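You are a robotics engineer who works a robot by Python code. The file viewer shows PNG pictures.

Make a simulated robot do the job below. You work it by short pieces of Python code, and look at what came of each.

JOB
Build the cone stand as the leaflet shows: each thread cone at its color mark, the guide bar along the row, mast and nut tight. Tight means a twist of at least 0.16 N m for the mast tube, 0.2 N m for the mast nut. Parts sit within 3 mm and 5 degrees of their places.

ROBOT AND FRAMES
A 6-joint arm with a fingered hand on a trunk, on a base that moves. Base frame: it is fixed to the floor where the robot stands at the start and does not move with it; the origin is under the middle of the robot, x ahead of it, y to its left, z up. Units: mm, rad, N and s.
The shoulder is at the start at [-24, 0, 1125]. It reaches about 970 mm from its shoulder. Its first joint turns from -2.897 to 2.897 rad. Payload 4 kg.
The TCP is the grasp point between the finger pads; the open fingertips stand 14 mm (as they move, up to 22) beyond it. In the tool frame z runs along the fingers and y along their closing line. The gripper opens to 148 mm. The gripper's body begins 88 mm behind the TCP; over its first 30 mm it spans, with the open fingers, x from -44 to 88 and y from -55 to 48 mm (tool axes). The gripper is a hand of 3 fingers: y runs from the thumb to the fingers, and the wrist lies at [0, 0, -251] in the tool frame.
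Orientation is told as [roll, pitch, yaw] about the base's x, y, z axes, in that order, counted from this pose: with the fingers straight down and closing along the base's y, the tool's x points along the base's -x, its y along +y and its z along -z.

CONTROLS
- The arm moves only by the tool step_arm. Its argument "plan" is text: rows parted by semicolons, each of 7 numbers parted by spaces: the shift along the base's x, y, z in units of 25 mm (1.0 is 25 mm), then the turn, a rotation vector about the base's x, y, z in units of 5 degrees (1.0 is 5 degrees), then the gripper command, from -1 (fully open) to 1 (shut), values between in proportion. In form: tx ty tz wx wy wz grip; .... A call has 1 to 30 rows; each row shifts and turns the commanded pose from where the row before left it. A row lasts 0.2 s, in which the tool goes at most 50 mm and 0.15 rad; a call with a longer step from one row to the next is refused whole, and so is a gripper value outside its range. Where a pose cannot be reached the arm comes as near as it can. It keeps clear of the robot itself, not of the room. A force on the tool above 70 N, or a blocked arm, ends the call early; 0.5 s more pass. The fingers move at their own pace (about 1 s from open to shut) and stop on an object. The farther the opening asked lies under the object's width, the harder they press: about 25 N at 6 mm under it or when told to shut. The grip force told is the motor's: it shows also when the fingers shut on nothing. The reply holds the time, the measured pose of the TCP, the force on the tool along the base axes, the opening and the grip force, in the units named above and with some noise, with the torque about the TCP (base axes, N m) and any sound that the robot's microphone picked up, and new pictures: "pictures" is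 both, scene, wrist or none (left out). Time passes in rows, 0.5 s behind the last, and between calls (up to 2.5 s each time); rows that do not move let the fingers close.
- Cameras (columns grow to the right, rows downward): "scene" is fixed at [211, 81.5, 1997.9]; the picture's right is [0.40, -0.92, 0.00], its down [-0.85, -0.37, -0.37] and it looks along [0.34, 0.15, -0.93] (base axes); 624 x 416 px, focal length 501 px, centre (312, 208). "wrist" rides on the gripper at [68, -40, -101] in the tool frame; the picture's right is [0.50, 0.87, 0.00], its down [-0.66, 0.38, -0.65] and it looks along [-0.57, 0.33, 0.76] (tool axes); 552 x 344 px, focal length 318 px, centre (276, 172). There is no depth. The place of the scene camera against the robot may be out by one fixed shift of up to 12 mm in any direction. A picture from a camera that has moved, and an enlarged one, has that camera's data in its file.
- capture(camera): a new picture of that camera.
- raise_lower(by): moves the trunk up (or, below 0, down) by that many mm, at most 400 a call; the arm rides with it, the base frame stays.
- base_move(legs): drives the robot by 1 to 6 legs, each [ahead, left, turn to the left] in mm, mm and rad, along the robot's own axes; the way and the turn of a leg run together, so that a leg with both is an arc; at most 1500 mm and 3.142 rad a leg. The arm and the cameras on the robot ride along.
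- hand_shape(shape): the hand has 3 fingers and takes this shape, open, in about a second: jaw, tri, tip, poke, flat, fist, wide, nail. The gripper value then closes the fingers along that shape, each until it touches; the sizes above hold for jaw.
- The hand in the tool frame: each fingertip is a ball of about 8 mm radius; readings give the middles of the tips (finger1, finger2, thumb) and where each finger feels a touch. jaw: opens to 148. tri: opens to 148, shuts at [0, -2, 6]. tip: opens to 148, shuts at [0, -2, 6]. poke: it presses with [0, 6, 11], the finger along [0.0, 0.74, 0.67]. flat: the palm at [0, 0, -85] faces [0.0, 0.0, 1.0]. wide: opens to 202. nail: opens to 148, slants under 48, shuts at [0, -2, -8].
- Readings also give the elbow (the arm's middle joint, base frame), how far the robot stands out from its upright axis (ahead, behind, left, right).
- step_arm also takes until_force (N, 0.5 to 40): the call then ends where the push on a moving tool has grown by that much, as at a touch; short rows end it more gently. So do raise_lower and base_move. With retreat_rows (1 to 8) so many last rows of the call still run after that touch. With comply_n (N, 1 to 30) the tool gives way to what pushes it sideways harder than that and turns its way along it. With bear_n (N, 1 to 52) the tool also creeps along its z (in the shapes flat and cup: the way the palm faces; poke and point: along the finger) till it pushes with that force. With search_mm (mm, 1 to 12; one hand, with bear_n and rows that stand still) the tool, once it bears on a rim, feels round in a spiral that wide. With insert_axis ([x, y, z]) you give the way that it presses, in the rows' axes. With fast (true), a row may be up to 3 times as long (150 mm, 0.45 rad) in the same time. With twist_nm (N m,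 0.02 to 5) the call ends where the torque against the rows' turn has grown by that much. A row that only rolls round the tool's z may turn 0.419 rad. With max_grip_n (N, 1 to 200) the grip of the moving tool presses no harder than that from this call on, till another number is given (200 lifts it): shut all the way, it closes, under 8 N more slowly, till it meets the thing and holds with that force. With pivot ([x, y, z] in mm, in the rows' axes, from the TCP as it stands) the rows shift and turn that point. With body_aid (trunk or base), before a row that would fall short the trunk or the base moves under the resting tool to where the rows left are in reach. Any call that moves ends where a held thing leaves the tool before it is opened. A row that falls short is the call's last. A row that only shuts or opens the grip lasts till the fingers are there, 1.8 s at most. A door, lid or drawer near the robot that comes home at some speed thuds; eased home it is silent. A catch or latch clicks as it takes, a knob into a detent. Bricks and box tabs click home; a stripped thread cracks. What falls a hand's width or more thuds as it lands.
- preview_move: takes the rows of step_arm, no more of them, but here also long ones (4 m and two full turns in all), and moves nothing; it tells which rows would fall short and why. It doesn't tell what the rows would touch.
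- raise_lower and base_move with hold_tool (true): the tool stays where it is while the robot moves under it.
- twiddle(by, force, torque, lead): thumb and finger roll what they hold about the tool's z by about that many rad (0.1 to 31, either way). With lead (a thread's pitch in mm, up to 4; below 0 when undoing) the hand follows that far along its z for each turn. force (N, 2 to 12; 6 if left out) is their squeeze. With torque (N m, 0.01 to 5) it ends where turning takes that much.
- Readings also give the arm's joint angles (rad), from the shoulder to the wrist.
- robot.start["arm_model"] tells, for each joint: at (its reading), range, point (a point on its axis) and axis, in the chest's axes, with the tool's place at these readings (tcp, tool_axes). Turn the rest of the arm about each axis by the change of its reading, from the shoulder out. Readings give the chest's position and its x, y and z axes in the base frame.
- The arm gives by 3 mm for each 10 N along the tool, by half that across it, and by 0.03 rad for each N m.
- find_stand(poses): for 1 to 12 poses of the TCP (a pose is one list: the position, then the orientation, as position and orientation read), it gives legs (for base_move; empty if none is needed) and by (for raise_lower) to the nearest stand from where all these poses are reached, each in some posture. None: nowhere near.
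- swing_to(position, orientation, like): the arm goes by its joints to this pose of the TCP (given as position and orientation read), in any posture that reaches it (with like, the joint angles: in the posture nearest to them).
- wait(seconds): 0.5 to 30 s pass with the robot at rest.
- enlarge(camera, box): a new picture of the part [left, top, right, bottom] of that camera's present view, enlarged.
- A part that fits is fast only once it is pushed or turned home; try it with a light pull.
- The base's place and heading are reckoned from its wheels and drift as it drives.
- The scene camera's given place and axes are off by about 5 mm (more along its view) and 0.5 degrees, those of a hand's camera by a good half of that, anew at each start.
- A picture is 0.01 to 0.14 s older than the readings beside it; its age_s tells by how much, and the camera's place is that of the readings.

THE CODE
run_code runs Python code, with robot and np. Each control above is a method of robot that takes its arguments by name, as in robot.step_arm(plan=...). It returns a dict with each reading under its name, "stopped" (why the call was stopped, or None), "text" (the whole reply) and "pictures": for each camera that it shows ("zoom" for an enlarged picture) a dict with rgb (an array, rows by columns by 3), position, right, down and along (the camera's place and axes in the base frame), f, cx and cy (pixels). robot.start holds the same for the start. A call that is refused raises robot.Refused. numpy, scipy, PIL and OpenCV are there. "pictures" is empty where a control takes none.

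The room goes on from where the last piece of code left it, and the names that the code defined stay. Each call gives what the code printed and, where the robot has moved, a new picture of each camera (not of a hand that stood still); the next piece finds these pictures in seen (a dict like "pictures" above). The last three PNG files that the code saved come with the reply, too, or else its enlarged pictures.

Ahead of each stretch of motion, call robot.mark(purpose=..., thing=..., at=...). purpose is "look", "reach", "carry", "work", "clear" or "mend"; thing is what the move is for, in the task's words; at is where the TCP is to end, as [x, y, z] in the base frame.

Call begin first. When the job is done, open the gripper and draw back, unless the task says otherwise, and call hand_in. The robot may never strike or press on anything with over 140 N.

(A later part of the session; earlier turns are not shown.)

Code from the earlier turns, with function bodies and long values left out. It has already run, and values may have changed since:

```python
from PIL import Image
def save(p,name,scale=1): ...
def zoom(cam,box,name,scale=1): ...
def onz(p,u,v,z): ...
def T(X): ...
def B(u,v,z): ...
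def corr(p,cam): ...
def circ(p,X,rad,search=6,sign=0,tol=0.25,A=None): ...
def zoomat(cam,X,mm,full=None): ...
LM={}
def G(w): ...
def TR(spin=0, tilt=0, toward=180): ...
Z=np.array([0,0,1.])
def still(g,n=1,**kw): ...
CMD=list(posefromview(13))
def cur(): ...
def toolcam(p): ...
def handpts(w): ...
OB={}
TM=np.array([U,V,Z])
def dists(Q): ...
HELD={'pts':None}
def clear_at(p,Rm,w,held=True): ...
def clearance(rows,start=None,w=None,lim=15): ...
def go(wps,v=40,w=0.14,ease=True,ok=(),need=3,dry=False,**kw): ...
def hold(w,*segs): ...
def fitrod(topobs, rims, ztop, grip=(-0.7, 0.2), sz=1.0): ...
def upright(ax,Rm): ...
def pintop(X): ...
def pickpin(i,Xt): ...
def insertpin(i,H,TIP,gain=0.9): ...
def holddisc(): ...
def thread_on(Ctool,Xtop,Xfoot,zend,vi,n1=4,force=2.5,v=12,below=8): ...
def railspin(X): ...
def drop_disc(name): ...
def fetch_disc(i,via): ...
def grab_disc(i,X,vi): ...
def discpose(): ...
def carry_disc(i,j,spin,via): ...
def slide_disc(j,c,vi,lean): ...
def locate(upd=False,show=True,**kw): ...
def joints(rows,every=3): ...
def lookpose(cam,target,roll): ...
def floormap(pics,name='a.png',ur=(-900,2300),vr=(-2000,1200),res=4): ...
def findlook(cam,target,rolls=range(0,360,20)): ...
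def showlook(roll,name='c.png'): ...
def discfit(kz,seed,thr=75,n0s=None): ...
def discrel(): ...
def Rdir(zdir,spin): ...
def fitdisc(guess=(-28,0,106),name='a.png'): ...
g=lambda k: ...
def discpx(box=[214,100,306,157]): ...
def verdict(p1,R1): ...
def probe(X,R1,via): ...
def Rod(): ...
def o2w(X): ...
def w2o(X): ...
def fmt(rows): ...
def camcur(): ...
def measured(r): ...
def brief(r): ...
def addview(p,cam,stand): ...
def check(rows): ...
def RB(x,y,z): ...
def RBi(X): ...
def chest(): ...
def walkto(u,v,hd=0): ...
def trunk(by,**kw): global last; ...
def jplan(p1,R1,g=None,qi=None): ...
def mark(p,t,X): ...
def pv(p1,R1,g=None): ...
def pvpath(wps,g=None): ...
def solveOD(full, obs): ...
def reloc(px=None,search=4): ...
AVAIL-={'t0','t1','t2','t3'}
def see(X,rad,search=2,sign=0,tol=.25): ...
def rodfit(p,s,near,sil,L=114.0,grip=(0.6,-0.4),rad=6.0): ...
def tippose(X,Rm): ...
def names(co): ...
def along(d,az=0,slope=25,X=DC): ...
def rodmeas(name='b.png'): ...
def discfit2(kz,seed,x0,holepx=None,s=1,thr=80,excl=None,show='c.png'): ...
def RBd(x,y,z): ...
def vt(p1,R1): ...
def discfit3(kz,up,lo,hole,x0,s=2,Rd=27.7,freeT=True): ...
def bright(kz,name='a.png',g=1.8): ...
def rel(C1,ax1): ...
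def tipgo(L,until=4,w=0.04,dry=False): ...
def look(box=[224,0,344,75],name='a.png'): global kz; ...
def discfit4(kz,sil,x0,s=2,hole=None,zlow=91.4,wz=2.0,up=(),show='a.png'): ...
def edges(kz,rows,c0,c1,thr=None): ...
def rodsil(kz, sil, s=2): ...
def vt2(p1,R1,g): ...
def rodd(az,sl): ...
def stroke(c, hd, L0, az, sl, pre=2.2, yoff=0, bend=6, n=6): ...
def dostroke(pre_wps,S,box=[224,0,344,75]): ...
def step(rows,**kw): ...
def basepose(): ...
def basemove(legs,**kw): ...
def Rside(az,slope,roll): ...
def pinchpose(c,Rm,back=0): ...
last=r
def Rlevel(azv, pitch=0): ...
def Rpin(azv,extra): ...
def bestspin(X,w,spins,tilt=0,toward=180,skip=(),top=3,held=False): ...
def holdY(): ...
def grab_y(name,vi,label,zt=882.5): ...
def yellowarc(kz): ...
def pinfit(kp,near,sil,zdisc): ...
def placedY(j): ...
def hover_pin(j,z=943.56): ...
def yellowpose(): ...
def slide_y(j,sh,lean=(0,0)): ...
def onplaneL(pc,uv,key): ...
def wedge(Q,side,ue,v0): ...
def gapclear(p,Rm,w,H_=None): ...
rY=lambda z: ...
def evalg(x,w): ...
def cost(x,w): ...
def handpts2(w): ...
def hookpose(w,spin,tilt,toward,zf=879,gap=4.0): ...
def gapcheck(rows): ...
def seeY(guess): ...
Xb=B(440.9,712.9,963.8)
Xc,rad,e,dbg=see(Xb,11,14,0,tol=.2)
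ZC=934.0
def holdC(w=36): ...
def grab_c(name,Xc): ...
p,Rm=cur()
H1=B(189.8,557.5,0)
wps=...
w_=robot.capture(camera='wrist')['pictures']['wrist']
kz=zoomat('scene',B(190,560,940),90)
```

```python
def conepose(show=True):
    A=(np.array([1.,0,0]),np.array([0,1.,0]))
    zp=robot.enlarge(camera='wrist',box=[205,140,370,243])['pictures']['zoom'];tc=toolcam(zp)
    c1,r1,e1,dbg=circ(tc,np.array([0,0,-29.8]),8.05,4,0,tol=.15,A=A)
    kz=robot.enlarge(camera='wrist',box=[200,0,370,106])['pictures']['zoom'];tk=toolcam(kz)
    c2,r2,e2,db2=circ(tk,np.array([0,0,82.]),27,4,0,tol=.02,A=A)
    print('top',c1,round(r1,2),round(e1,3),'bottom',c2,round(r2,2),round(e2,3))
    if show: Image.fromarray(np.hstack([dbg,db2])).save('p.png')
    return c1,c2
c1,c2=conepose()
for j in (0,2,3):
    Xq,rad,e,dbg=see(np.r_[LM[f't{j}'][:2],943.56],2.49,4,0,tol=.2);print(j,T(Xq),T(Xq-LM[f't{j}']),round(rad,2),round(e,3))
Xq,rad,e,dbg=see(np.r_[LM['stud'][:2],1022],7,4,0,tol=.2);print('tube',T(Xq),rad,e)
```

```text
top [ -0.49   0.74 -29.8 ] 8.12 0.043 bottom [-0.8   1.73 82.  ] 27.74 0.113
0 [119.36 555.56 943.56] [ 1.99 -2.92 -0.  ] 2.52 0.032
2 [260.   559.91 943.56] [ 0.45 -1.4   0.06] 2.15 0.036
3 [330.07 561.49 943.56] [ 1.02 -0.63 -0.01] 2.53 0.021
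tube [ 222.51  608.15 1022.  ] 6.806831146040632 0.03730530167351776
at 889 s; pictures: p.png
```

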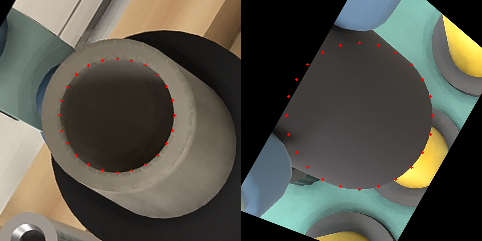

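```python
p,Rm=cur();Hc=B(190.1,556.8,0);sh=Hc-(p+Rm@c2);sh[2]=0;print(T(sh))
q=p+sh
r=go([(np.r_[q[:2],1010],None,1,6),(np.r_[q[:2],972],None,1,6),(np.r_[q[:2],957.5],None,1,2.5)],until_force=3,ok=tuple(OB),ease=False)
print(r['stopped'])
w_=robot.capture(camera='wrist')['pictures']['wrist'];save(w_,'a.png',2)
```

```text
[ 1.4  -2.26  0.  ]
17 rows; near: {'disc1': (-1.5, 16), 'Y1': (1.3, 16), 'plate': (3.5, 16), 'mast': (9.2, 9), 'pin1': (10.1, 16), 'disc2': (14.0, 16)}
t 892.8 uvz [192.67 555.63 959.85] ori [ 0.92 -0.63  0.91] F [-0.87  0.21  0.1 ] M [0.008, -0.006, -0.01] w 36.9 ff 13.6 j7 -0.899  
   > touch: [[16.8, 10.8, 6.7], [-18.9, 10.0, 5.7], [1.9, -19.2, 5.3]]
   > joints allow a turn about the tool's z of: [3.84, -2.094]
   cmd [191.2  555.24 957.5 ]
None
at 893 s; pictures: scene, wrist, a.png
```

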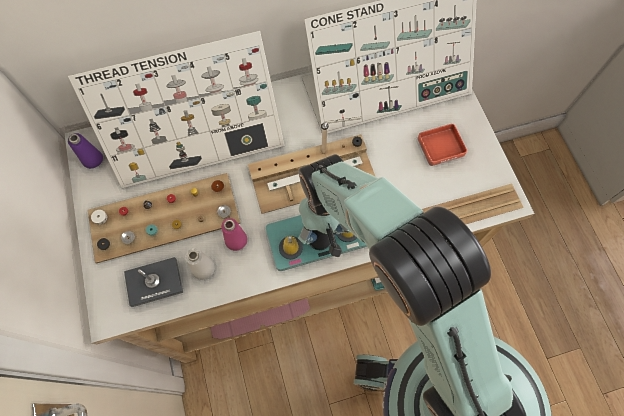

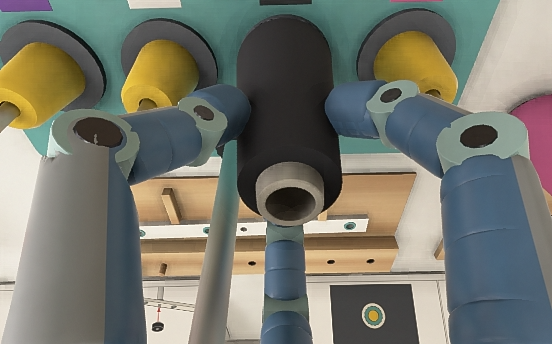

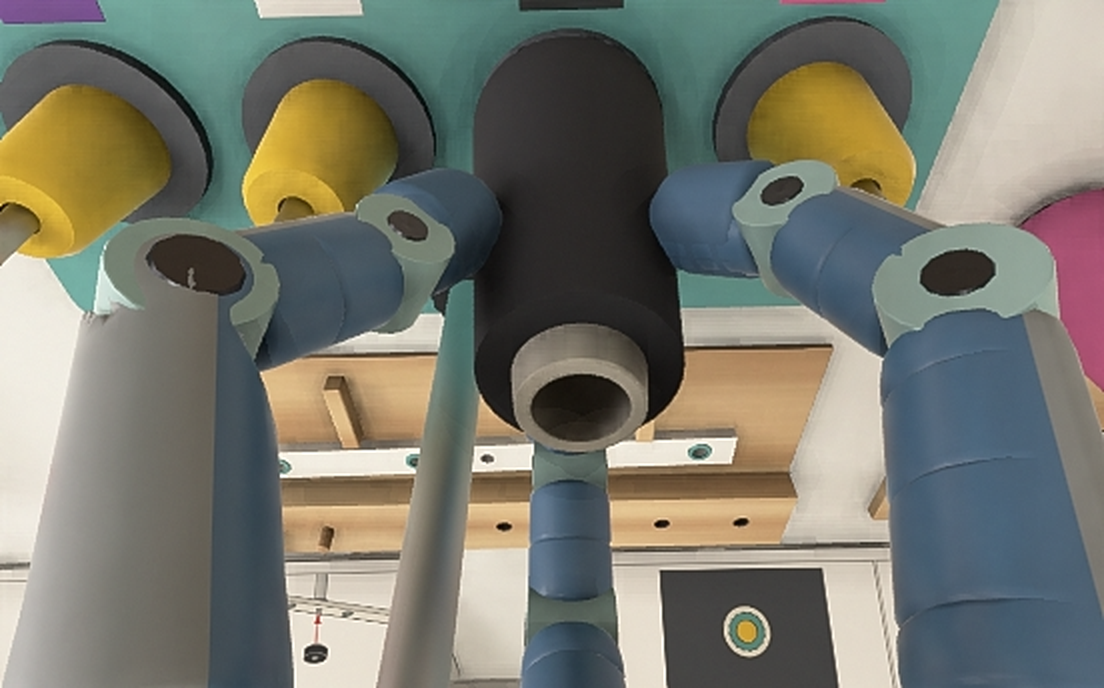

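```python
r=step([[0,0,-1.0/25,0,0,0,1]]*5,until_force=2.5)
print(r['stopped'])
c1,c2=conepose()
kz=zoomat('scene',B(190,560,900),70);save(kz,'b.png',1.5)
```

```text
t 893.9 uvz [192.33 555.7  959.74] ori [ 0.92 -0.63  0.96] F [-0.37  0.18  0.  ] M [0.012, 0.029, -0.02] w 36.9 ff 13.8 j7 -0.899 STOP stopped in row 3: the force on the tool changed by as much as was asked; the commanded pose now lies on the row's line, as far along as the tool got
   > touch: [[17.0, 11.3, 6.8], [-19.4, 10.7, 6.0], [1.1, -18.6, 5.3]]
   > joints allow a turn about the tool's z of: [3.84, -2.094]
   cmd [191.2  555.24 957.5 ]
stopped in row 3: the force on the tool changed by as much as was asked; the commanded pose now lies on the row's line, as far along as the tool got
top [ -0.31   1.61 -29.8 ] 8.14 0.048 bottom [ 0.2   0.91 82.  ] 27.93 0.111
at 894 s; pictures: scene, wrist, p.png, b.png
```

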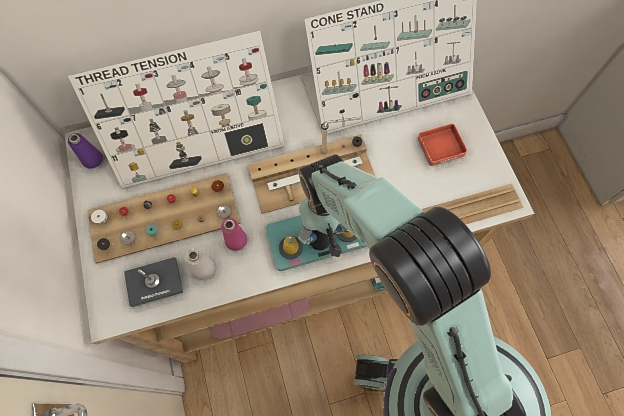

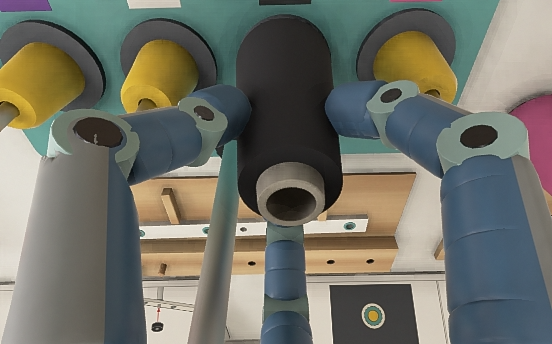

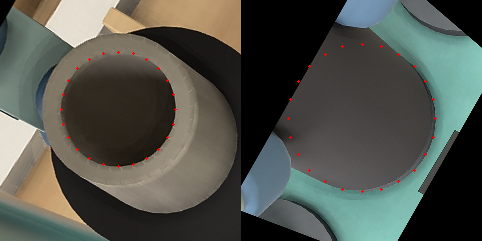

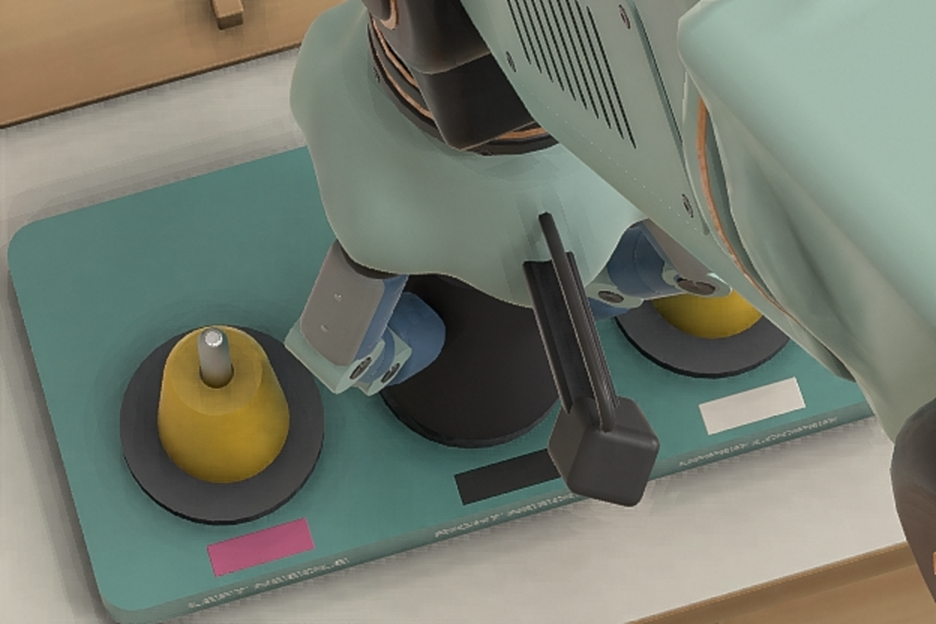

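```python
def placedC(j):
    c=T(LM[f'h{j}'])[:2];OB[f'C{j}']=('c',c,877,981,27,18);OB[f'C{j}t']=('c',c,981,989,11.2,11.2);HELD['pts']=None;HELD['w']=0
placedC(1);p,Rm=cur()
mark('clear','black thread cone',p+Z*52)
r=still(G(50))
Xb=LM['pink'].copy();print(T(Xb))
wps=[(p+Z*16,None,G(50),14),(p+B(-3,0,52),None,G(52),28),(B(120,570,1028),None,G(58)),(Xb+Z*42,None,G(62),28)]
mark('reach','pink thread cone',np.r_[Xb[:2],ZC])
r=go(wps,ok=('C1',))
Xc,rad,e,dbg=see(Xb,11,8,0,tol=.2);print(T(Xc),rad,e);Image.fromarray(dbg).save('p.png')
kz=zoomat('scene',B(190,560,930),70);save(kz,'b.png',1.5)
```

```text
t 894.9 uvz [192.47 555.59 959.68] ori [ 0.92 -0.63  0.96] F [ 0.06  0.08 -0.3 ] M [-0.008, 0.006, 0.0] w 49.2 ff 0.1 j7 -0.897  
   > mean force: [0.18, 0.33, 0.3]
   > joints allow a turn about the tool's z of: [3.84, -2.094]
   cmd [191.2  555.24 957.5 ]
[ -1.52 615.37 963.84]
10 rows; near: {'C1': (-0.3, 0), 'mast': (9.1, 0), 'C1t': (9.6, 1)}
t 897.2 uvz [  -2.63  613.52 1007.77] ori [ 0.69 -0.63  0.91] F [-0.22 -0.73 -0.3 ] M [-0.012, -0.029, 0.01] w 60.4 ff 0.1 j7 -0.504  
   > joints allow a turn about the tool's z of: [3.491, -2.443]
   cmd [  -1.52  615.37 1005.84]
[ -0.37 614.53 963.84] 10.895422223368074 0.025929393023617353
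at 897 s; pictures: scene, wrist, p.png, b.png
```

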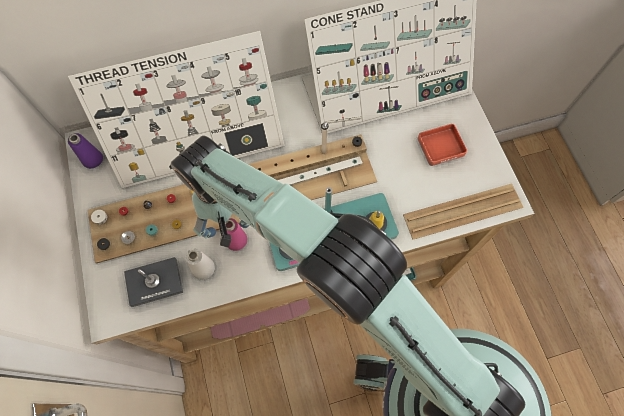

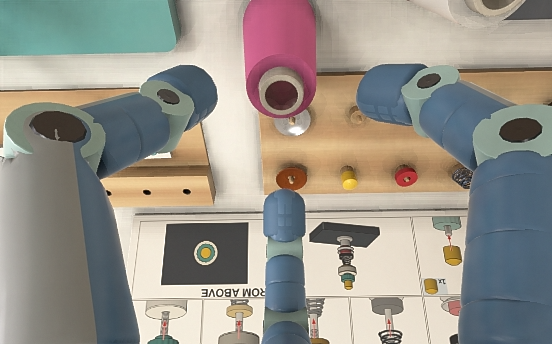

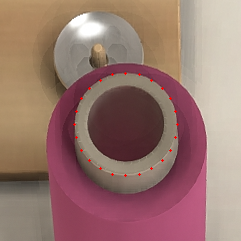

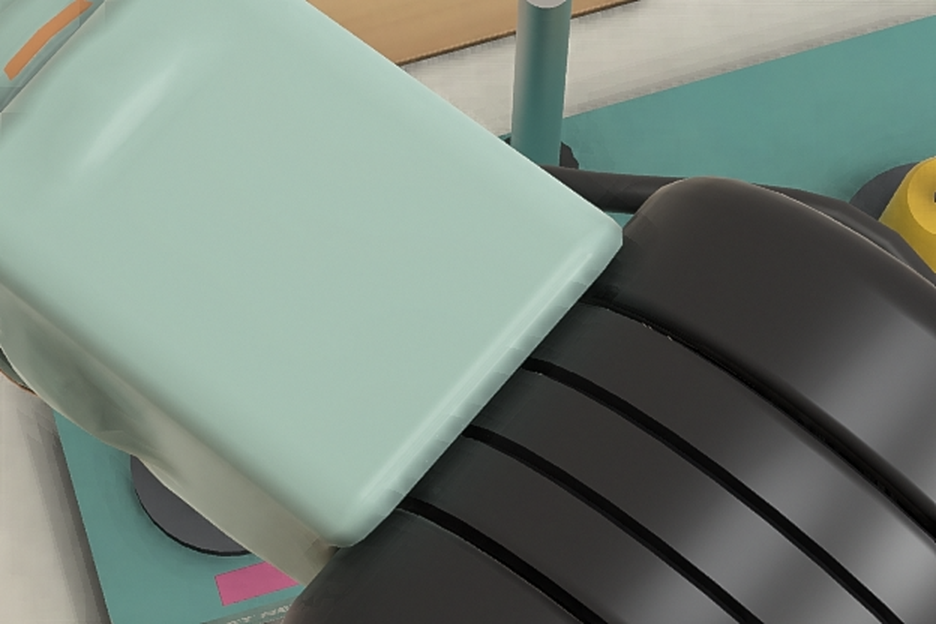

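```python
CMD[0][2]+=1.2
Xc,rad,e,dbg=see(Xb,11,8,0,tol=.2);print(T(Xc))
grab_c('pink',Xc)
p,Rm=cur();H0=B(119.8,555.8,0)
wps=[(p+Z*14,None,1,12),(p+B(8,-5,70),None,1,32),(B(70,578,1042),None,1,32),(H0+Z*1036,None,1,22)]
mark('carry','pink thread cone',H0+Z*959)
r=go(wps,ok=('table',),need=8)
c1,c2=conepose()
for j in (2,3):
    try:
        Xq,rad,e,dbg=see(np.r_[LM[f't{j}'][:2],943.56],2.49,4,0,tol=.2);print(j,T(Xq),T(Xq-LM[f't{j}']),round(rad,2),round(e,3))
    except Exception as ex: print(j,ex)
Xq,rad,e,dbg=see(np.r_[LM['stud'][:2],1022],7,4,0,tol=.2);print('tube',T(Xq),rad,e)
Xq,rad,e,dbg=see(np.r_[LM['h1'][:2],988.7],11,4,0,tol=.2);print('black',T(Xq),rad,e)
kz=zoomat('scene',B(150,560,930),80);save(kz,'b.png',1.5)
```

```text
[ -0.41 615.15 963.84]
5 rows; near: {}
t 900.6 uvz [ -0.62 614.31 933.76] ori [ 0.97 -0.57  0.91] F [-0.08  0.85 -0.3 ] M [-0.001, 0.014, 0.0] w 53.6 ff 0.1 j7 -0.518  
   > joints allow a turn about the tool's z of: [3.491, -2.443]
   cmd [ -0.41 615.15 934.  ]
t 902.1 uvz [ -0.49 614.74 933.3 ] ori [ 0.97 -0.57  0.91] F [-0.23  0.19  0.5 ] M [-0.028, -0.003, -0.01] w 35.2 ff 10.1 j7 -0.518  
   > mean force: [-0.21, -0.04, -0.01]
   > touch: [[18.4, 10.0, 6.3], [-17.0, 9.0, 5.9], [-0.7, -20.2, 6.3]]
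   > joints allow a turn about the tool's z of: [3.491, -2.443]
   cmd [ -0.41 615.15 934.  ]
[[22.8, 13.0, 6.0], [-21.9, 11.7, 5.8], [-0.3, -24.9, 6.1]]
9 rows; near: {'table': (2.0, 0), 'pin0': (14.5, 7)}
t 904.3 uvz [ 120.43  556.6  1036.81] ori [ 1.03 -0.57  0.91] F [ 0.04 -0.42 -0.5 ] M [-0.034, 0.068, -0.04] w 35.5 ff 14.2 j7 -0.7  
   > touch: [[18.3, 9.9, 5.3], [-16.8, 10.0, 5.5], [0.2, -20.2, 6.1]]
   > joints allow a turn about the tool's z of: [3.665, -2.269]
   cmd [ 119.8  555.8 1036. ]
top [  0.45   0.59 -29.8 ] 8.23 0.03 bottom [-0.6   1.12 82.  ] 27.91 0.103
2 [261.41 559.5  943.56] [ 1.85 -1.8   0.06] 2.54 0.022
3 'NoneType' object is not iterable
tube [ 221.7   610.81 1022.  ] 6.323375330515281 0.1063459042933307
black [190.44 554.67 988.7 ] 10.984800061719824 0.05095847229513906
at 904 s; pictures: scene, wrist, p.png, b.png
```

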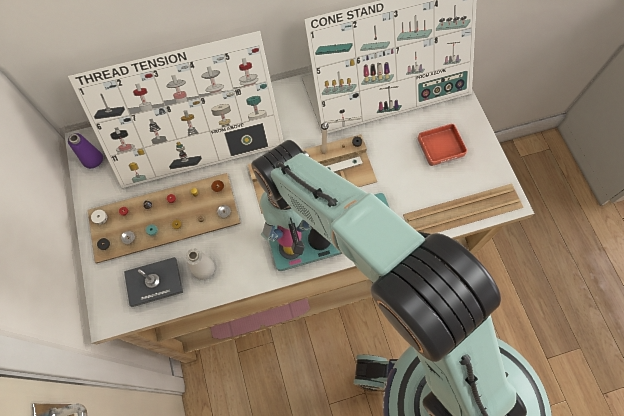

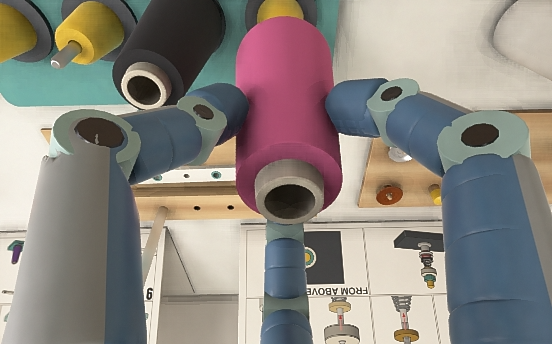

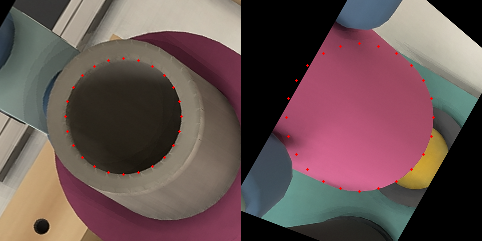

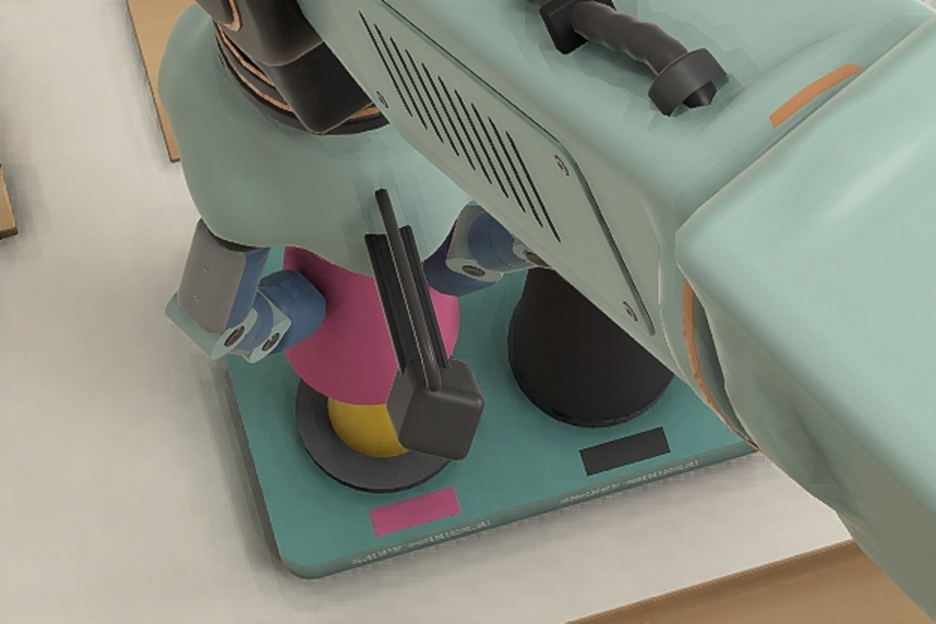

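```python
def lower_c(Hc,c2,zend=955.5):
    p,Rm=cur();sh=Hc-(p+Rm@c2);sh[2]=0;print(T(sh));q=p+sh
    return go([(np.r_[q[:2],1010],None,1,6),(np.r_[q[:2],970],None,1,6),(np.r_[q[:2],zend],None,1,2.2)],until_force=3,ok=tuple(OB),ease=False)
r=lower_c(B(120.0,556.0,0),c2)
c1,c2=conepose()
kz=zoomat('scene',B(150,560,900),70);save(kz,'b.png',1.5)
```

```text
[ 0.87 -0.88  0.  ]
18 rows; near: {'disc0': (-7.4, 17), 'plate': (1.5, 17), 'Y0': (2.3, 17), 'C1': (6.8, 17), 'pin0': (10.6, 17), 'C1t': (11.7, 17), 'disc1': (14.5, 17)}
t 908.9 uvz [121.26 555.62 958.92] ori [ 0.97 -0.57  0.85] F [-0.67 -0.49  1.  ] M [-0.01, -0.044, -0.02] w 35.5 ff 14.2 j7 -0.717 STOP stopped in row 18: the force on the tool changed by as much as was asked; the commanded pose now lies on the row's line, as far along as the tool got
   > touch: [[17.7, 10.4, 5.6], [-16.3, 9.3, 6.9], [0.4, -20.9, 5.6]]
   > joints allow a turn about the tool's z of: [3.665, -2.269]
   cmd [120.67 554.92 958.92]
top [  0.26   0.85 -29.8 ] 8.21 0.041 bottom [-0.43  0.88 82.  ] 27.88 0.103
at 909 s; pictures: scene, wrist, p.png, b.png
```

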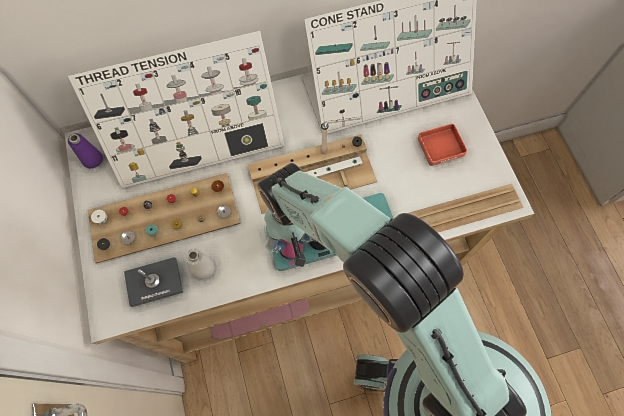

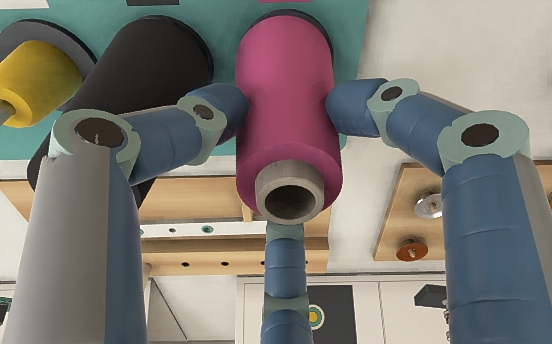

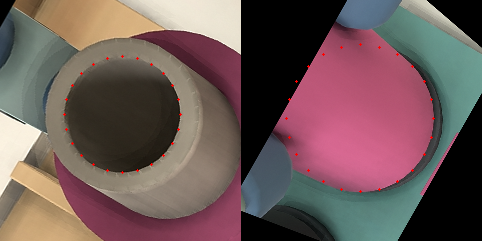

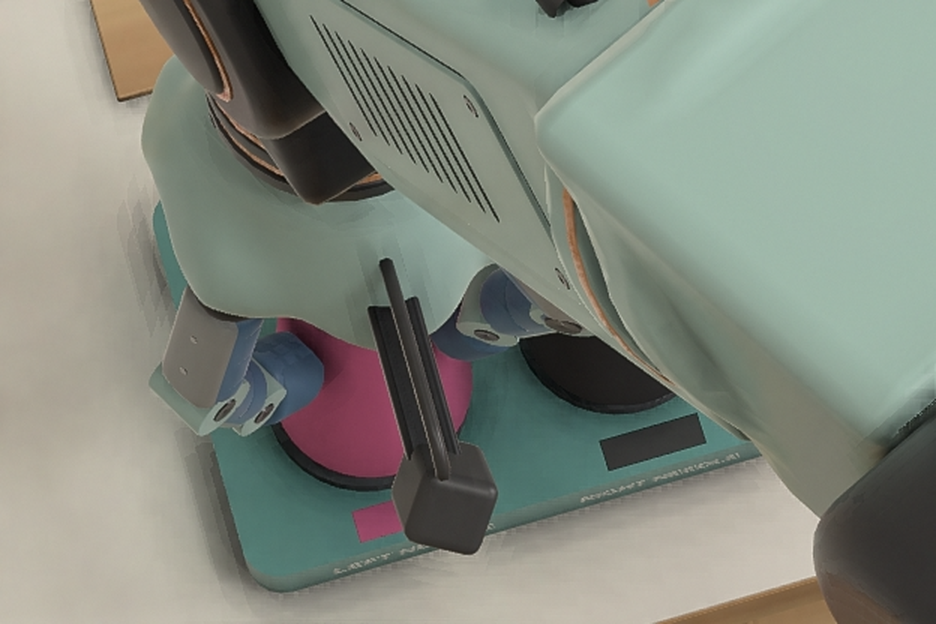

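```python
placedC(0);p,Rm=cur()
mark('clear','pink thread cone',p+Z*52)
r=still(G(48))
Xb=LM['white'].copy();print(T(Xb))
wps=[(p+Z*16,None,G(48),14),(p+B(-3,0,52),None,G(50),28),(B(50,560,1024),None,G(58)),(Xb+Z*42,None,G(62),28)]
mark('reach','white thread cone',np.r_[Xb[:2],ZC])
r=go(wps,ok=('C0',))
Xc,rad,e,dbg=see(Xb,8.1,8,0,tol=.15);print(T(Xc),rad,e);Image.fromarray(dbg).save('p.png')
Xc2,rad,e,dbg=see(Xb,11,8,0,tol=.15);print(T(Xc2),rad,e)
```

```text
t 909.8 uvz [121.36 555.53 958.68] ori [ 0.97 -0.57  0.91] F [-0.75 -1.2   0.7 ] M [-0.021, -0.009, -0.01] w 48.2 ff 0.0 j7 -0.719  
   > mean force: [-0.06, 0.1, 0.58]
   > joints allow a turn about the tool's z of: [3.665, -2.269]
   cmd [120.67 554.92 958.92]
[-90.4  567.79 963.84]
11 rows; near: {'C0': (-0.4, 0), 'C1': (6.9, 0), 'C0t': (9.5, 2), 'C1t': (12.1, 0)}
t 912.4 uvz [ -89.57  568.24 1004.97] ori [ 0.86 -0.57  0.91] F [-0.07 -0.86  1.3 ] M [-0.01, 0.035, -0.01] w 61.2 ff 0.0 j7 -0.318  
   > joints allow a turn about the tool's z of: [3.316, -2.618]
   cmd [ -90.4   567.79 1005.84]
[-89.96 565.67 963.84] 8.258938165324638 0.030558836335690016
[-93.8  565.47 963.84] 11.751992991998636 0.1940240858140026
at 912 s; pictures: scene, wrist, p.png
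```

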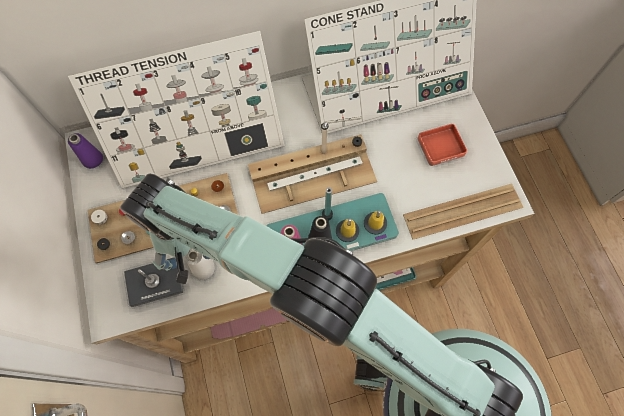

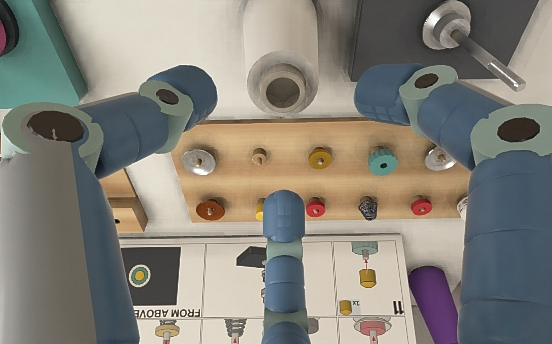

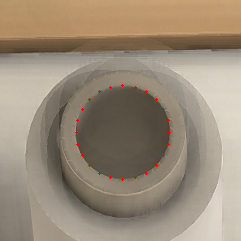

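```python
grab_c('white',Xc+B(0,0.5,0))
p,Rm=cur();H2=B(260.0,558.0,0)
wps=[(p+Z*14,None,1,12),(p+B(25,-4,95),None,1,35),(B(70,550,1088),None,1),(B(205,550,1088),None,1),(B(255,556,1070),None,1,25),(H2+Z*1036,None,1,20)]
mark('carry','white thread cone',H2+Z*959)
r=go(wps,ok=('table',),need=8)
c1,c2=conepose()
for j in (3,):
    Xq,rad,e,dbg=see(np.r_[LM[f't{j}'][:2],943.56],2.49,4,0,tol=.2);print(j,T(Xq),T(Xq-LM[f't{j}']),round(rad,2),round(e,3))
for j in (0,1):
    Xq,rad,e,dbg=see(np.r_[LM[f'h{j}'][:2],988.7],11,4,0,tol=.2);print('cone',j,T(Xq),rad,e)
kz=zoomat('scene',B(200,560,930),100);save(kz,'b.png',1.5)
```

```text
5 rows; near: {}
t 915.7 uvz [-89.44 566.51 933.41] ori [ 0.97 -0.57  0.91] F [-0.39 -0.46 -0.4 ] M [0.021, 0.009, 0.01] w 54.4 ff 0.0 j7 -0.321  
   > joints allow a turn about the tool's z of: [3.316, -2.618]
   cmd [-89.96 566.17 934.  ]
t 917.2 uvz [-89.32 566.42 933.47] ori [ 0.97 -0.57  0.91] F [-0.21 -0.09 -0.1 ] M [-0.021, -0.009, -0.03] w 36.5 ff 14.0 j7 -0.321  
   > mean force: [0.16, 0.19, 0.14]
   > touch: [[18.2, 10.7, 6.2], [-17.3, 10.8, 5.5], [1.2, -19.4, 5.8]]
   > joints allow a turn about the tool's z of: [3.316, -2.618]
   cmd [-89.96 566.17 934.  ]
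[[22.2, 12.6, 4.7], [-22.3, 12.8, 5.9], [0.2, -25.1, 4.5]]
16 rows; near: {'table': (2.0, 0), 'C1t': (13.4, 12)}
t 920.8 uvz [ 260.88  558.75 1034.3 ] ori [ 0.97 -0.57  0.91] F [-0.1   0.35 -0.7 ] M [-0.001, 0.014, 0.03] w 36.3 ff 13.6 j7 -1.049  
   > touch: [[16.9, 10.1, 5.8], [-16.5, 10.6, 5.9], [-0.2, -20.4, 5.4]]
   > joints allow a turn about the tool's z of: [4.014, -1.92]
   cmd [ 260.  558. 1036.]
top [ -0.56   1.15 -29.8 ] 8.34 0.024 bottom [-1.46  0.76 82.  ] 27.35 0.185
3 [330.03 561.45 943.56] [ 0.98 -0.67 -0.01] 2.58 0.048
Traceback (most recent call last):
  File "code253", line 10, in <module>
    Xq,rad,e,dbg=see(np.r_[LM[f'h{j}'][:2],988.7],11,4,0,tol=.2);print('cone',j,T(Xq),rad,e)
                 ~~~^^^^^^^^^^^^^^^^^^^^^^^^^^^^^^^^^^^^^^^^^^^^
  File "code120", line 4, in see
    Xc,r_,e,dbg=circ(corr(truecam(zoomat('wrist',X,rad*1.5+search+1,truecam(robot.capture(camera='wrist')['pictures']['wrist']))),'wrist'),X,rad,search,sign,tol);return Xc,r_,e,dbg
                          ~~~~~~~^^^^^^^^^^^^^^^^^^^^^^^^^^^^^^^^^^^^^^^^^^^^^^^^^^^^^^^^^^^^^^^^^^^^^^^^^^^^^^^^^^^^^^^^^^^^^^^^
  File "code37", line 13, in truecam
    q=dict(p);Rm=CMD[1]@Rtc;q['position']=CMD[0]+CMD[1]@ptc;q['right'],q['down'],q['along']=Rm.T;return q
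TypeError: 'NoneType' object is not iterable
at 921 s; pictures: scene, wrist, p.png
```

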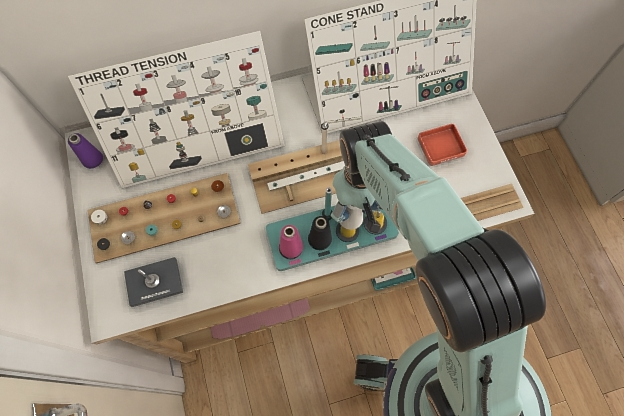

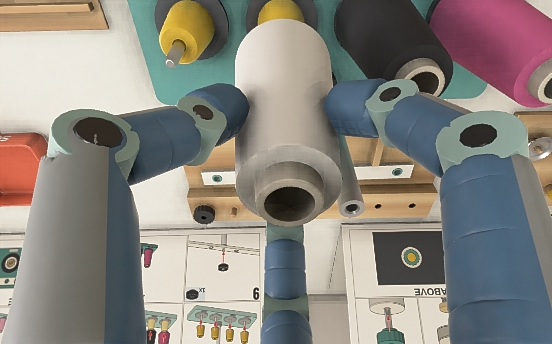

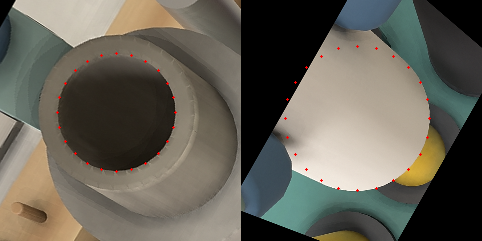

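```python
r=lower_c(B(259.8,558.8,0),np.array([-1.0,0.9,82]))
c1,c2=conepose()
kz=zoomat('scene',B(220,560,900),90);save(kz,'b.png',1.5)
```

```text
[ 0.08 -0.52  0.  ]
18 rows; near: {'disc2': (-6.9, 17), 'plate': (1.5, 17), 'Y2': (2.7, 17), 'C1': (6.9, 17), 'pin2': (10.7, 17), 'C1t': (11.6, 17), 'mast': (13.8, 9), 'disc3': (14.9, 15)}
t 925.2 uvz [260.5  557.19 958.67] ori [ 0.97 -0.57  0.91] F [0.74 0.42 0.6 ] M [0.004, -0.042, 0.0] w 36.6 ff 13.6 j7 -1.082 STOP stopped in row 17: the force on the tool changed by as much as was asked; the commanded pose now lies on the row's line, as far along as the tool got
   > touch: [[17.0, 9.8, 5.7], [-18.3, 10.3, 6.3], [-0.8, -20.6, 5.6]]
   > joints allow a turn about the tool's z of: [4.014, -1.92]
   cmd [260.08 557.48 958.69]
top [ -1.02   1.41 -29.8 ] 8.34 0.035 bottom [-1.54  0.74 82.  ] 27.35 0.187
at 925 s; pictures: scene, wrist, p.png, b.png
```

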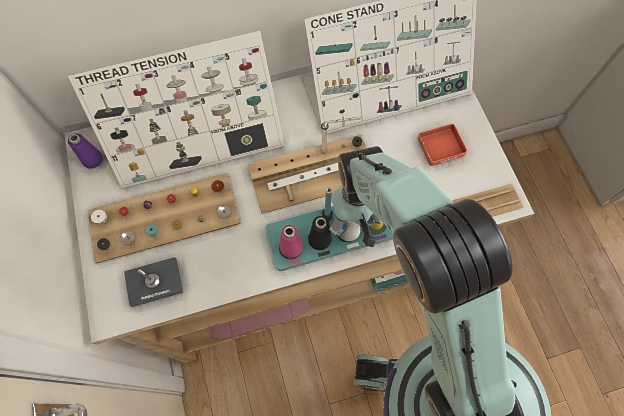

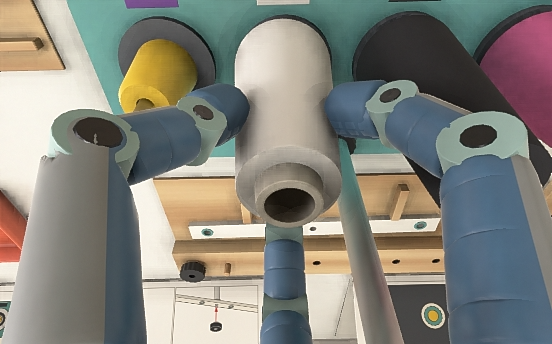

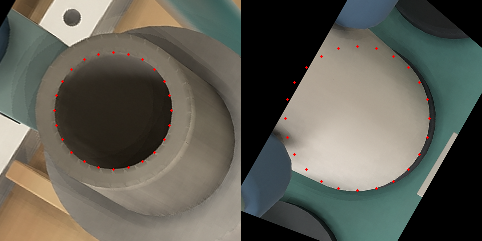

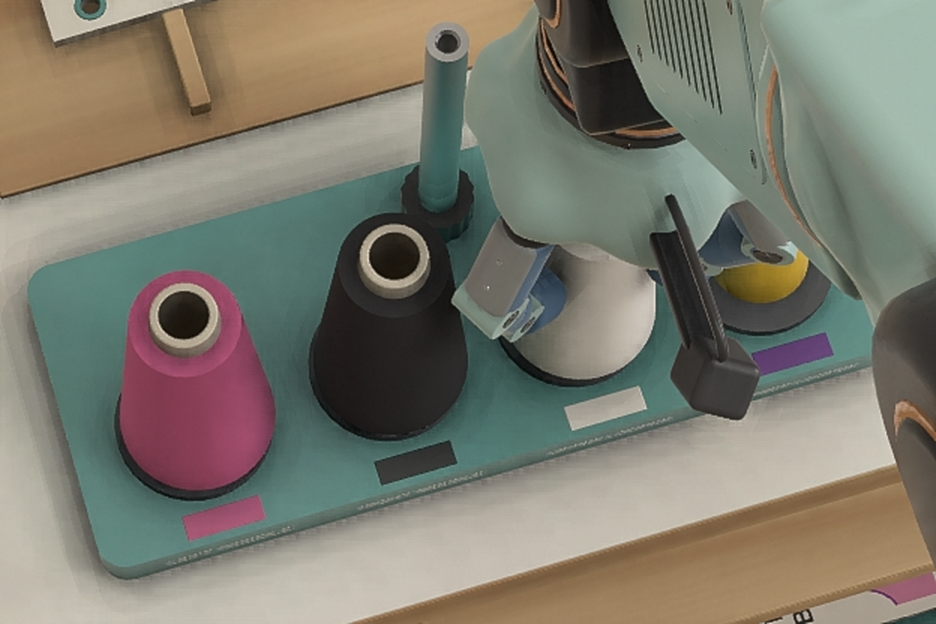

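```python
sc=robot.capture(camera='scene')['pictures']['scene'];save(sc,'a.png',2)
k1=zoom('scene',[20,90,170,190],'b.png',2)
k2=zoom('scene',[0,270,219,416],'c.png',2)
for k in ('wallL','wallB','leafL','purple','tension','table'): print(k,OB[k])
print(last['stands out'],last['robot x, y, heading'],basepose())
```

```text
wallL ('b', array([-475.,  700., 1000.]), array([ 100.,  900., 1000.]), array([[1., 0., 0.],
       [0., 1., 0.],
       [0., 0., 1.]]))
wallB ('b', array([ 200., 1140., 1000.]), array([ 900.,  100., 1000.]), array([[1., 0., 0.],
       [0., 1., 0.],
       [0., 0., 1.]]))
leafL ('b', array([-37., 905., 988.]), array([210.,   2., 152.]), array([[ 1.  , -0.  ,  0.  ],
       [ 0.  ,  0.87,  0.49],
       [-0.  , -0.49,  0.87]]))
purple ('c', array([-308.5 ,  926.42]), 852, 956, 27, 18)
tension ('c', array([-200.,  545.]), 852, 935, 8, 8)
table ('b', array([176., 755., 832.]), array([543., 277.,  20.]), array([[1., 0., 0.],
       [0., 1., 0.],
       [0., 0., 1.]]))
[260.0, 272.0, 345.0, 436.0] [304.7, -134.5, 1.928] [ 307.61 -137.19    1.92]
at 925 s; pictures: a.png, b.png, c.png
```

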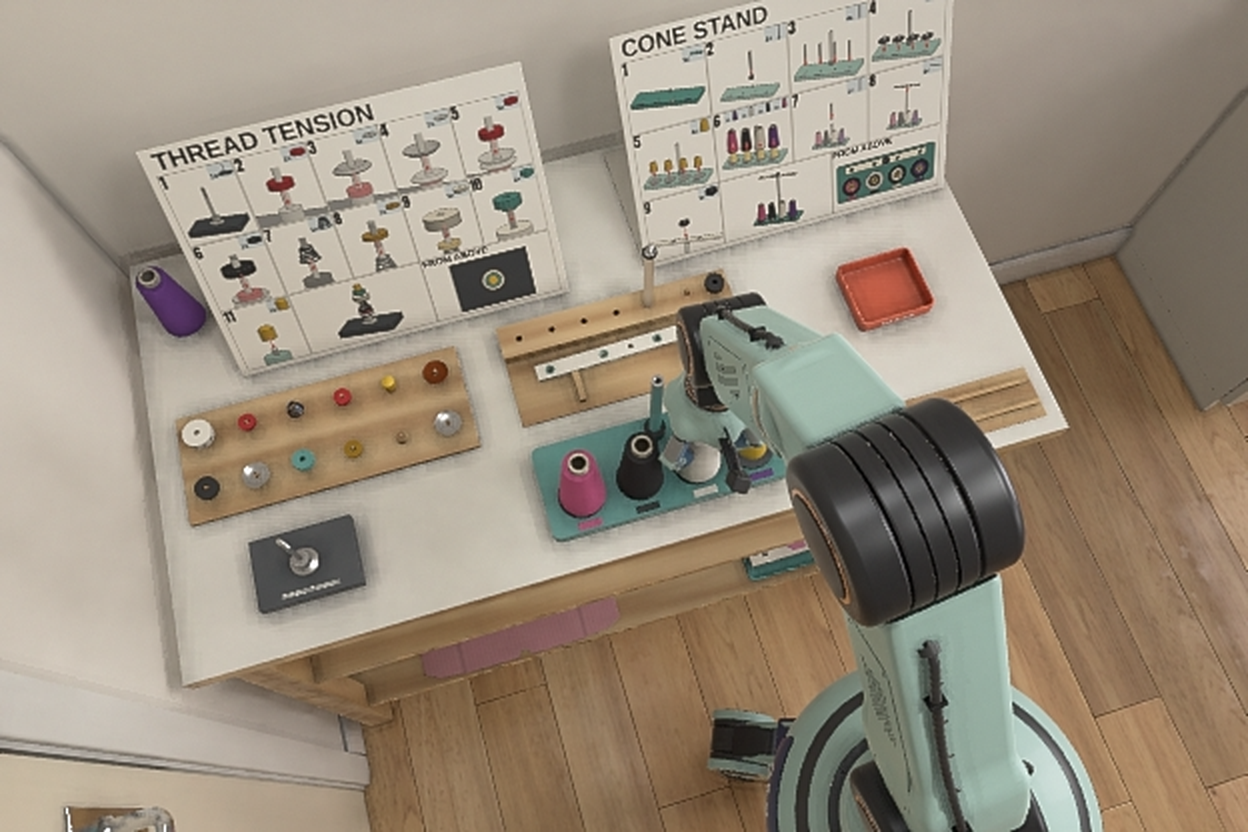

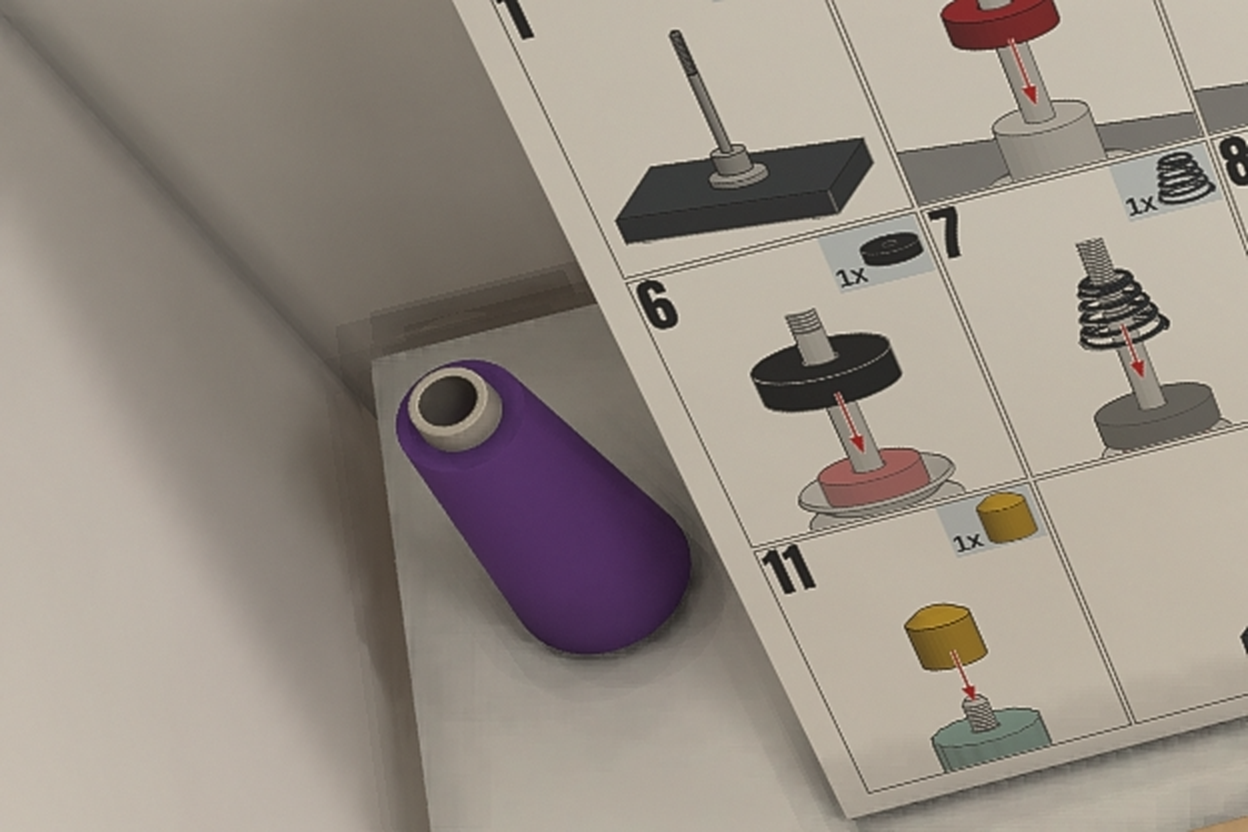

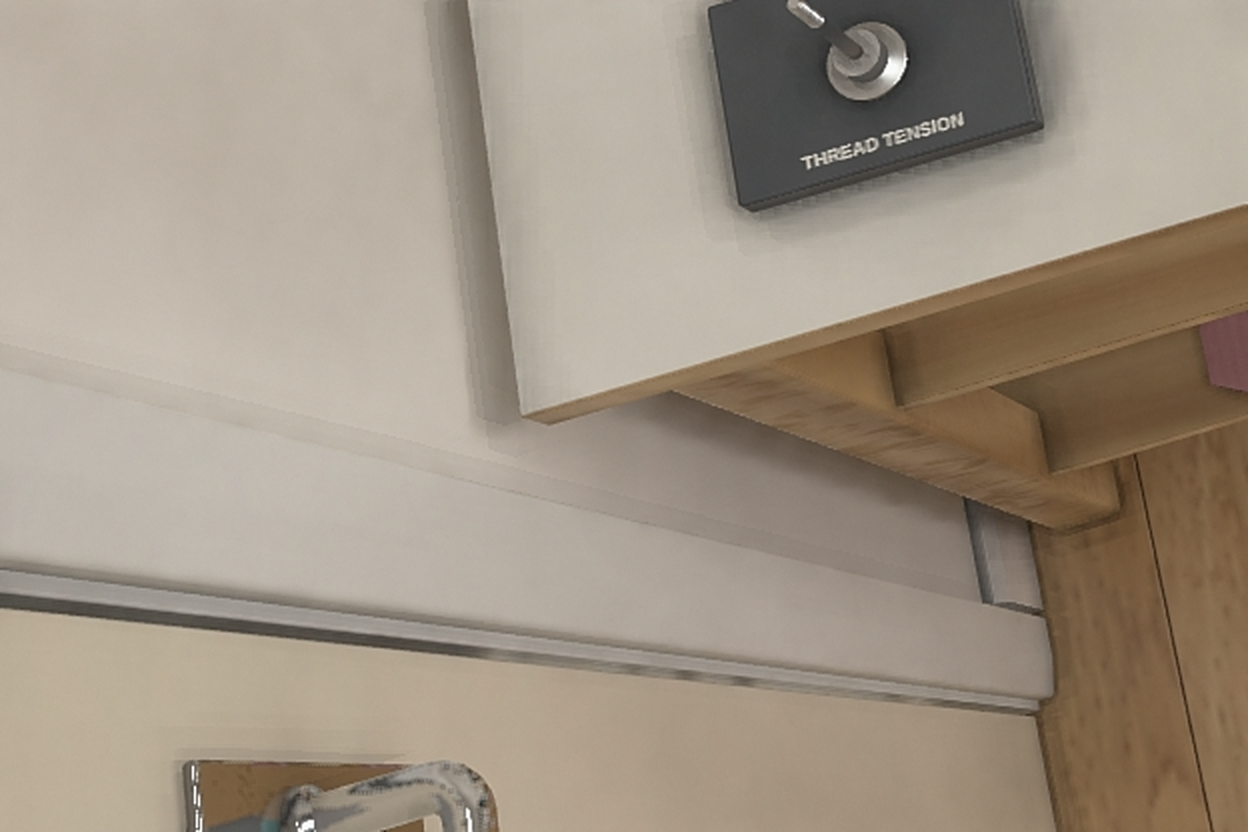

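```python
c1_=corr(k1,'scene');c2_=corr(k2,'scene')
def pz(c,x,y,z,s=2): return T(onz(c,x/s,y/s,z))
print('table back-left',pz(c1_,372,362,852),'edge',pz(c1_,428,830,852),pz(c2_,470,0,852),'front-left',pz(c2_,521,416,852))
print('skirting foot',pz(c2_,1043,610,0),pz(c2_,1030,522,0),'door frame',pz(c2_,1053,697,0),'door foot',pz(c2_,1040,716,0),pz(c2_,1055,830,0))
for z in (60,80,100): print('skirt top',z,pz(c2_,985,603,z),pz(c2_,965,497,z))
for z in (950,1000,1050): print('handle',z,pz(c2_,186,762,z),pz(c2_,495,800,z))
# wall corner line: intersection of two rays' vertical plane
for x,y in ((10,25),(200,228),(365,402)):
    print([pz(c1_,x,y,z)[:2].round() for z in (750,852,1000,1100)])
print('wedge foot',pz(c1_,858,822,852),pz(c1_,848,816,856))
Xq,rad,e,dbg=circ(c1_,LM['purple'],8.1,5,0,.15);print('purple top',T(Xq),rad,e,T(LM['purple']))
```

```text
table back-left [-372.08 1025.79  852.  ] edge [-370.4   857.73  852.  ] [-365.08  642.23  852.  ] front-left [-363.06  468.74  852.  ]
skirting foot [-371.1   447.74    0.  ] [-369.67  505.52    0.  ] door frame [-374.28  392.36    0.  ] door foot [-384.56  383.1     0.  ] [-387.3   312.26    0.  ]
skirt top 60 [-392.88  454.65   60.  ] [-394.41  523.33   60.  ]
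skirt top 80 [-388.02  452.05   80.  ] [-389.53  520.01   80.  ]
skirt top 100 [-383.15  449.44  100.  ] [-384.65  516.7   100.  ]
handle 950 [-448.25  360.97  950.  ] [-347.69  320.46  950.  ]
handle 1000 [-423.07  353.39 1000.  ] [-327.33  314.82 1000.  ]
handle 1050 [-397.89  345.81 1050.  ] [-306.96  309.17 1050.  ]
[array([-524., 1274.]), array([-475., 1186.]), array([-403., 1058.]), array([-355.,  972.])]
[array([-465., 1170.]), array([-421., 1091.]), array([-356.,  975.]), array([-313.,  898.])]
[array([-416., 1084.]), array([-375., 1012.]), array([-317.,  907.]), array([-277.,  836.])]
wedge foot [-245.4   825.33  852.  ] [-246.9   825.93  856.  ]
purple top [-308.45  926.43  963.82] 8.199649745075153 0.044738333109346475 [-308.5   926.42  963.82]
at 925 s; pictures: none, as the robot has not moved
```

```python
OB['wallL']=('b',np.array([-487.,700,1000]),np.array([100.,900,1000]),np.eye(3))
XP=LM['purple'].copy()
def cornerclear(p,Rm,w):
    H_=handpts2(w);Q=np.c_[(p+H_[:,:3]@Rm.T)@TM.T,H_[:,3]];d=dists(Q)
    return dict(wedge=wedge(Q,1,-247.7,825.5).min(),wall=d['wallL'].min(),back=d['wallB'].min(),cone=min(d['purple'].min(),d['purple_t'].min()))
for tilt in (8,12,16,20,25):
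    best=[]
    for tw in (170,180,190,200,210):
        for sp in (-30,-20,-10,0,10):
            Rm=TR(sp,tilt,tw);p=np.r_[XP[:2],ZC+2]-B(*(T(Rm@Z*5.5)*[1,1,0]))
            c=cornerclear(p,Rm,54);wr=T(p-Rm@Z*251)
            best.append((round(min(c['wedge'],c['wall']),1),tw,sp,{k:round(float(v),1) for k,v in c.items()},[int(np.linalg.norm(wr-np.array([u0+22,192,1133]))) for u0 in(-30,-60,-90)]))
    best.sort(key=lambda a:-a[0]);print(tilt,best[0],'\n  ',best[1])
print(T(chest()[0]))
```

```text
8 (np.float64(11.8), 180, -20, {'wedge': 13.6, 'wall': 11.8, 'back': 56.7, 'cone': 5.8}, [762, 751, 740]) 
   (np.float64(11.7), 190, -30, {'wedge': 11.7, 'wall': 12.1, 'back': 60.8, 'cone': 5.6}, [760, 749, 739])
12 (np.float64(11.8), 180, -20, {'wedge': 15.0, 'wall': 11.8, 'back': 60.7, 'cone': 5.4}, [746, 734, 723]) 
   (np.float64(11.2), 190, -20, {'wedge': 11.2, 'wall': 13.5, 'back': 60.4, 'cone': 5.2}, [743, 731, 721])
16 (np.float64(12.4), 190, -20, {'wedge': 12.4, 'wall': 14.1, 'back': 64.4, 'cone': 4.6}, [725, 714, 704]) 
   (np.float64(12.0), 190, -30, {'wedge': 12.0, 'wall': 13.3, 'back': 68.5, 'cone': 4.3}, [725, 714, 704])
20 (np.float64(13.8), 190, -30, {'wedge': 13.8, 'wall': 13.8, 'back': 71.2, 'cone': 3.5}, [709, 697, 687]) 
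   (np.float64(13.3), 190, -20, {'wedge': 13.3, 'wall': 14.6, 'back': 68.0, 'cone': 3.9}, [709, 697, 687])
25 (np.float64(14.6), 190, -30, {'wedge': 15.8, 'wall': 14.6, 'back': 73.8, 'cone': 2.3}, [688, 676, 666]) 
   (np.float64(14.1), 190, -20, {'wedge': 14.1, 'wall': 15.3, 'back': 70.7, 'cone': 2.8}, [688, 676, 666])
[ 352.39  129.79 1137.3 ]
at 925 s; pictures: none, as the robot has not moved
```

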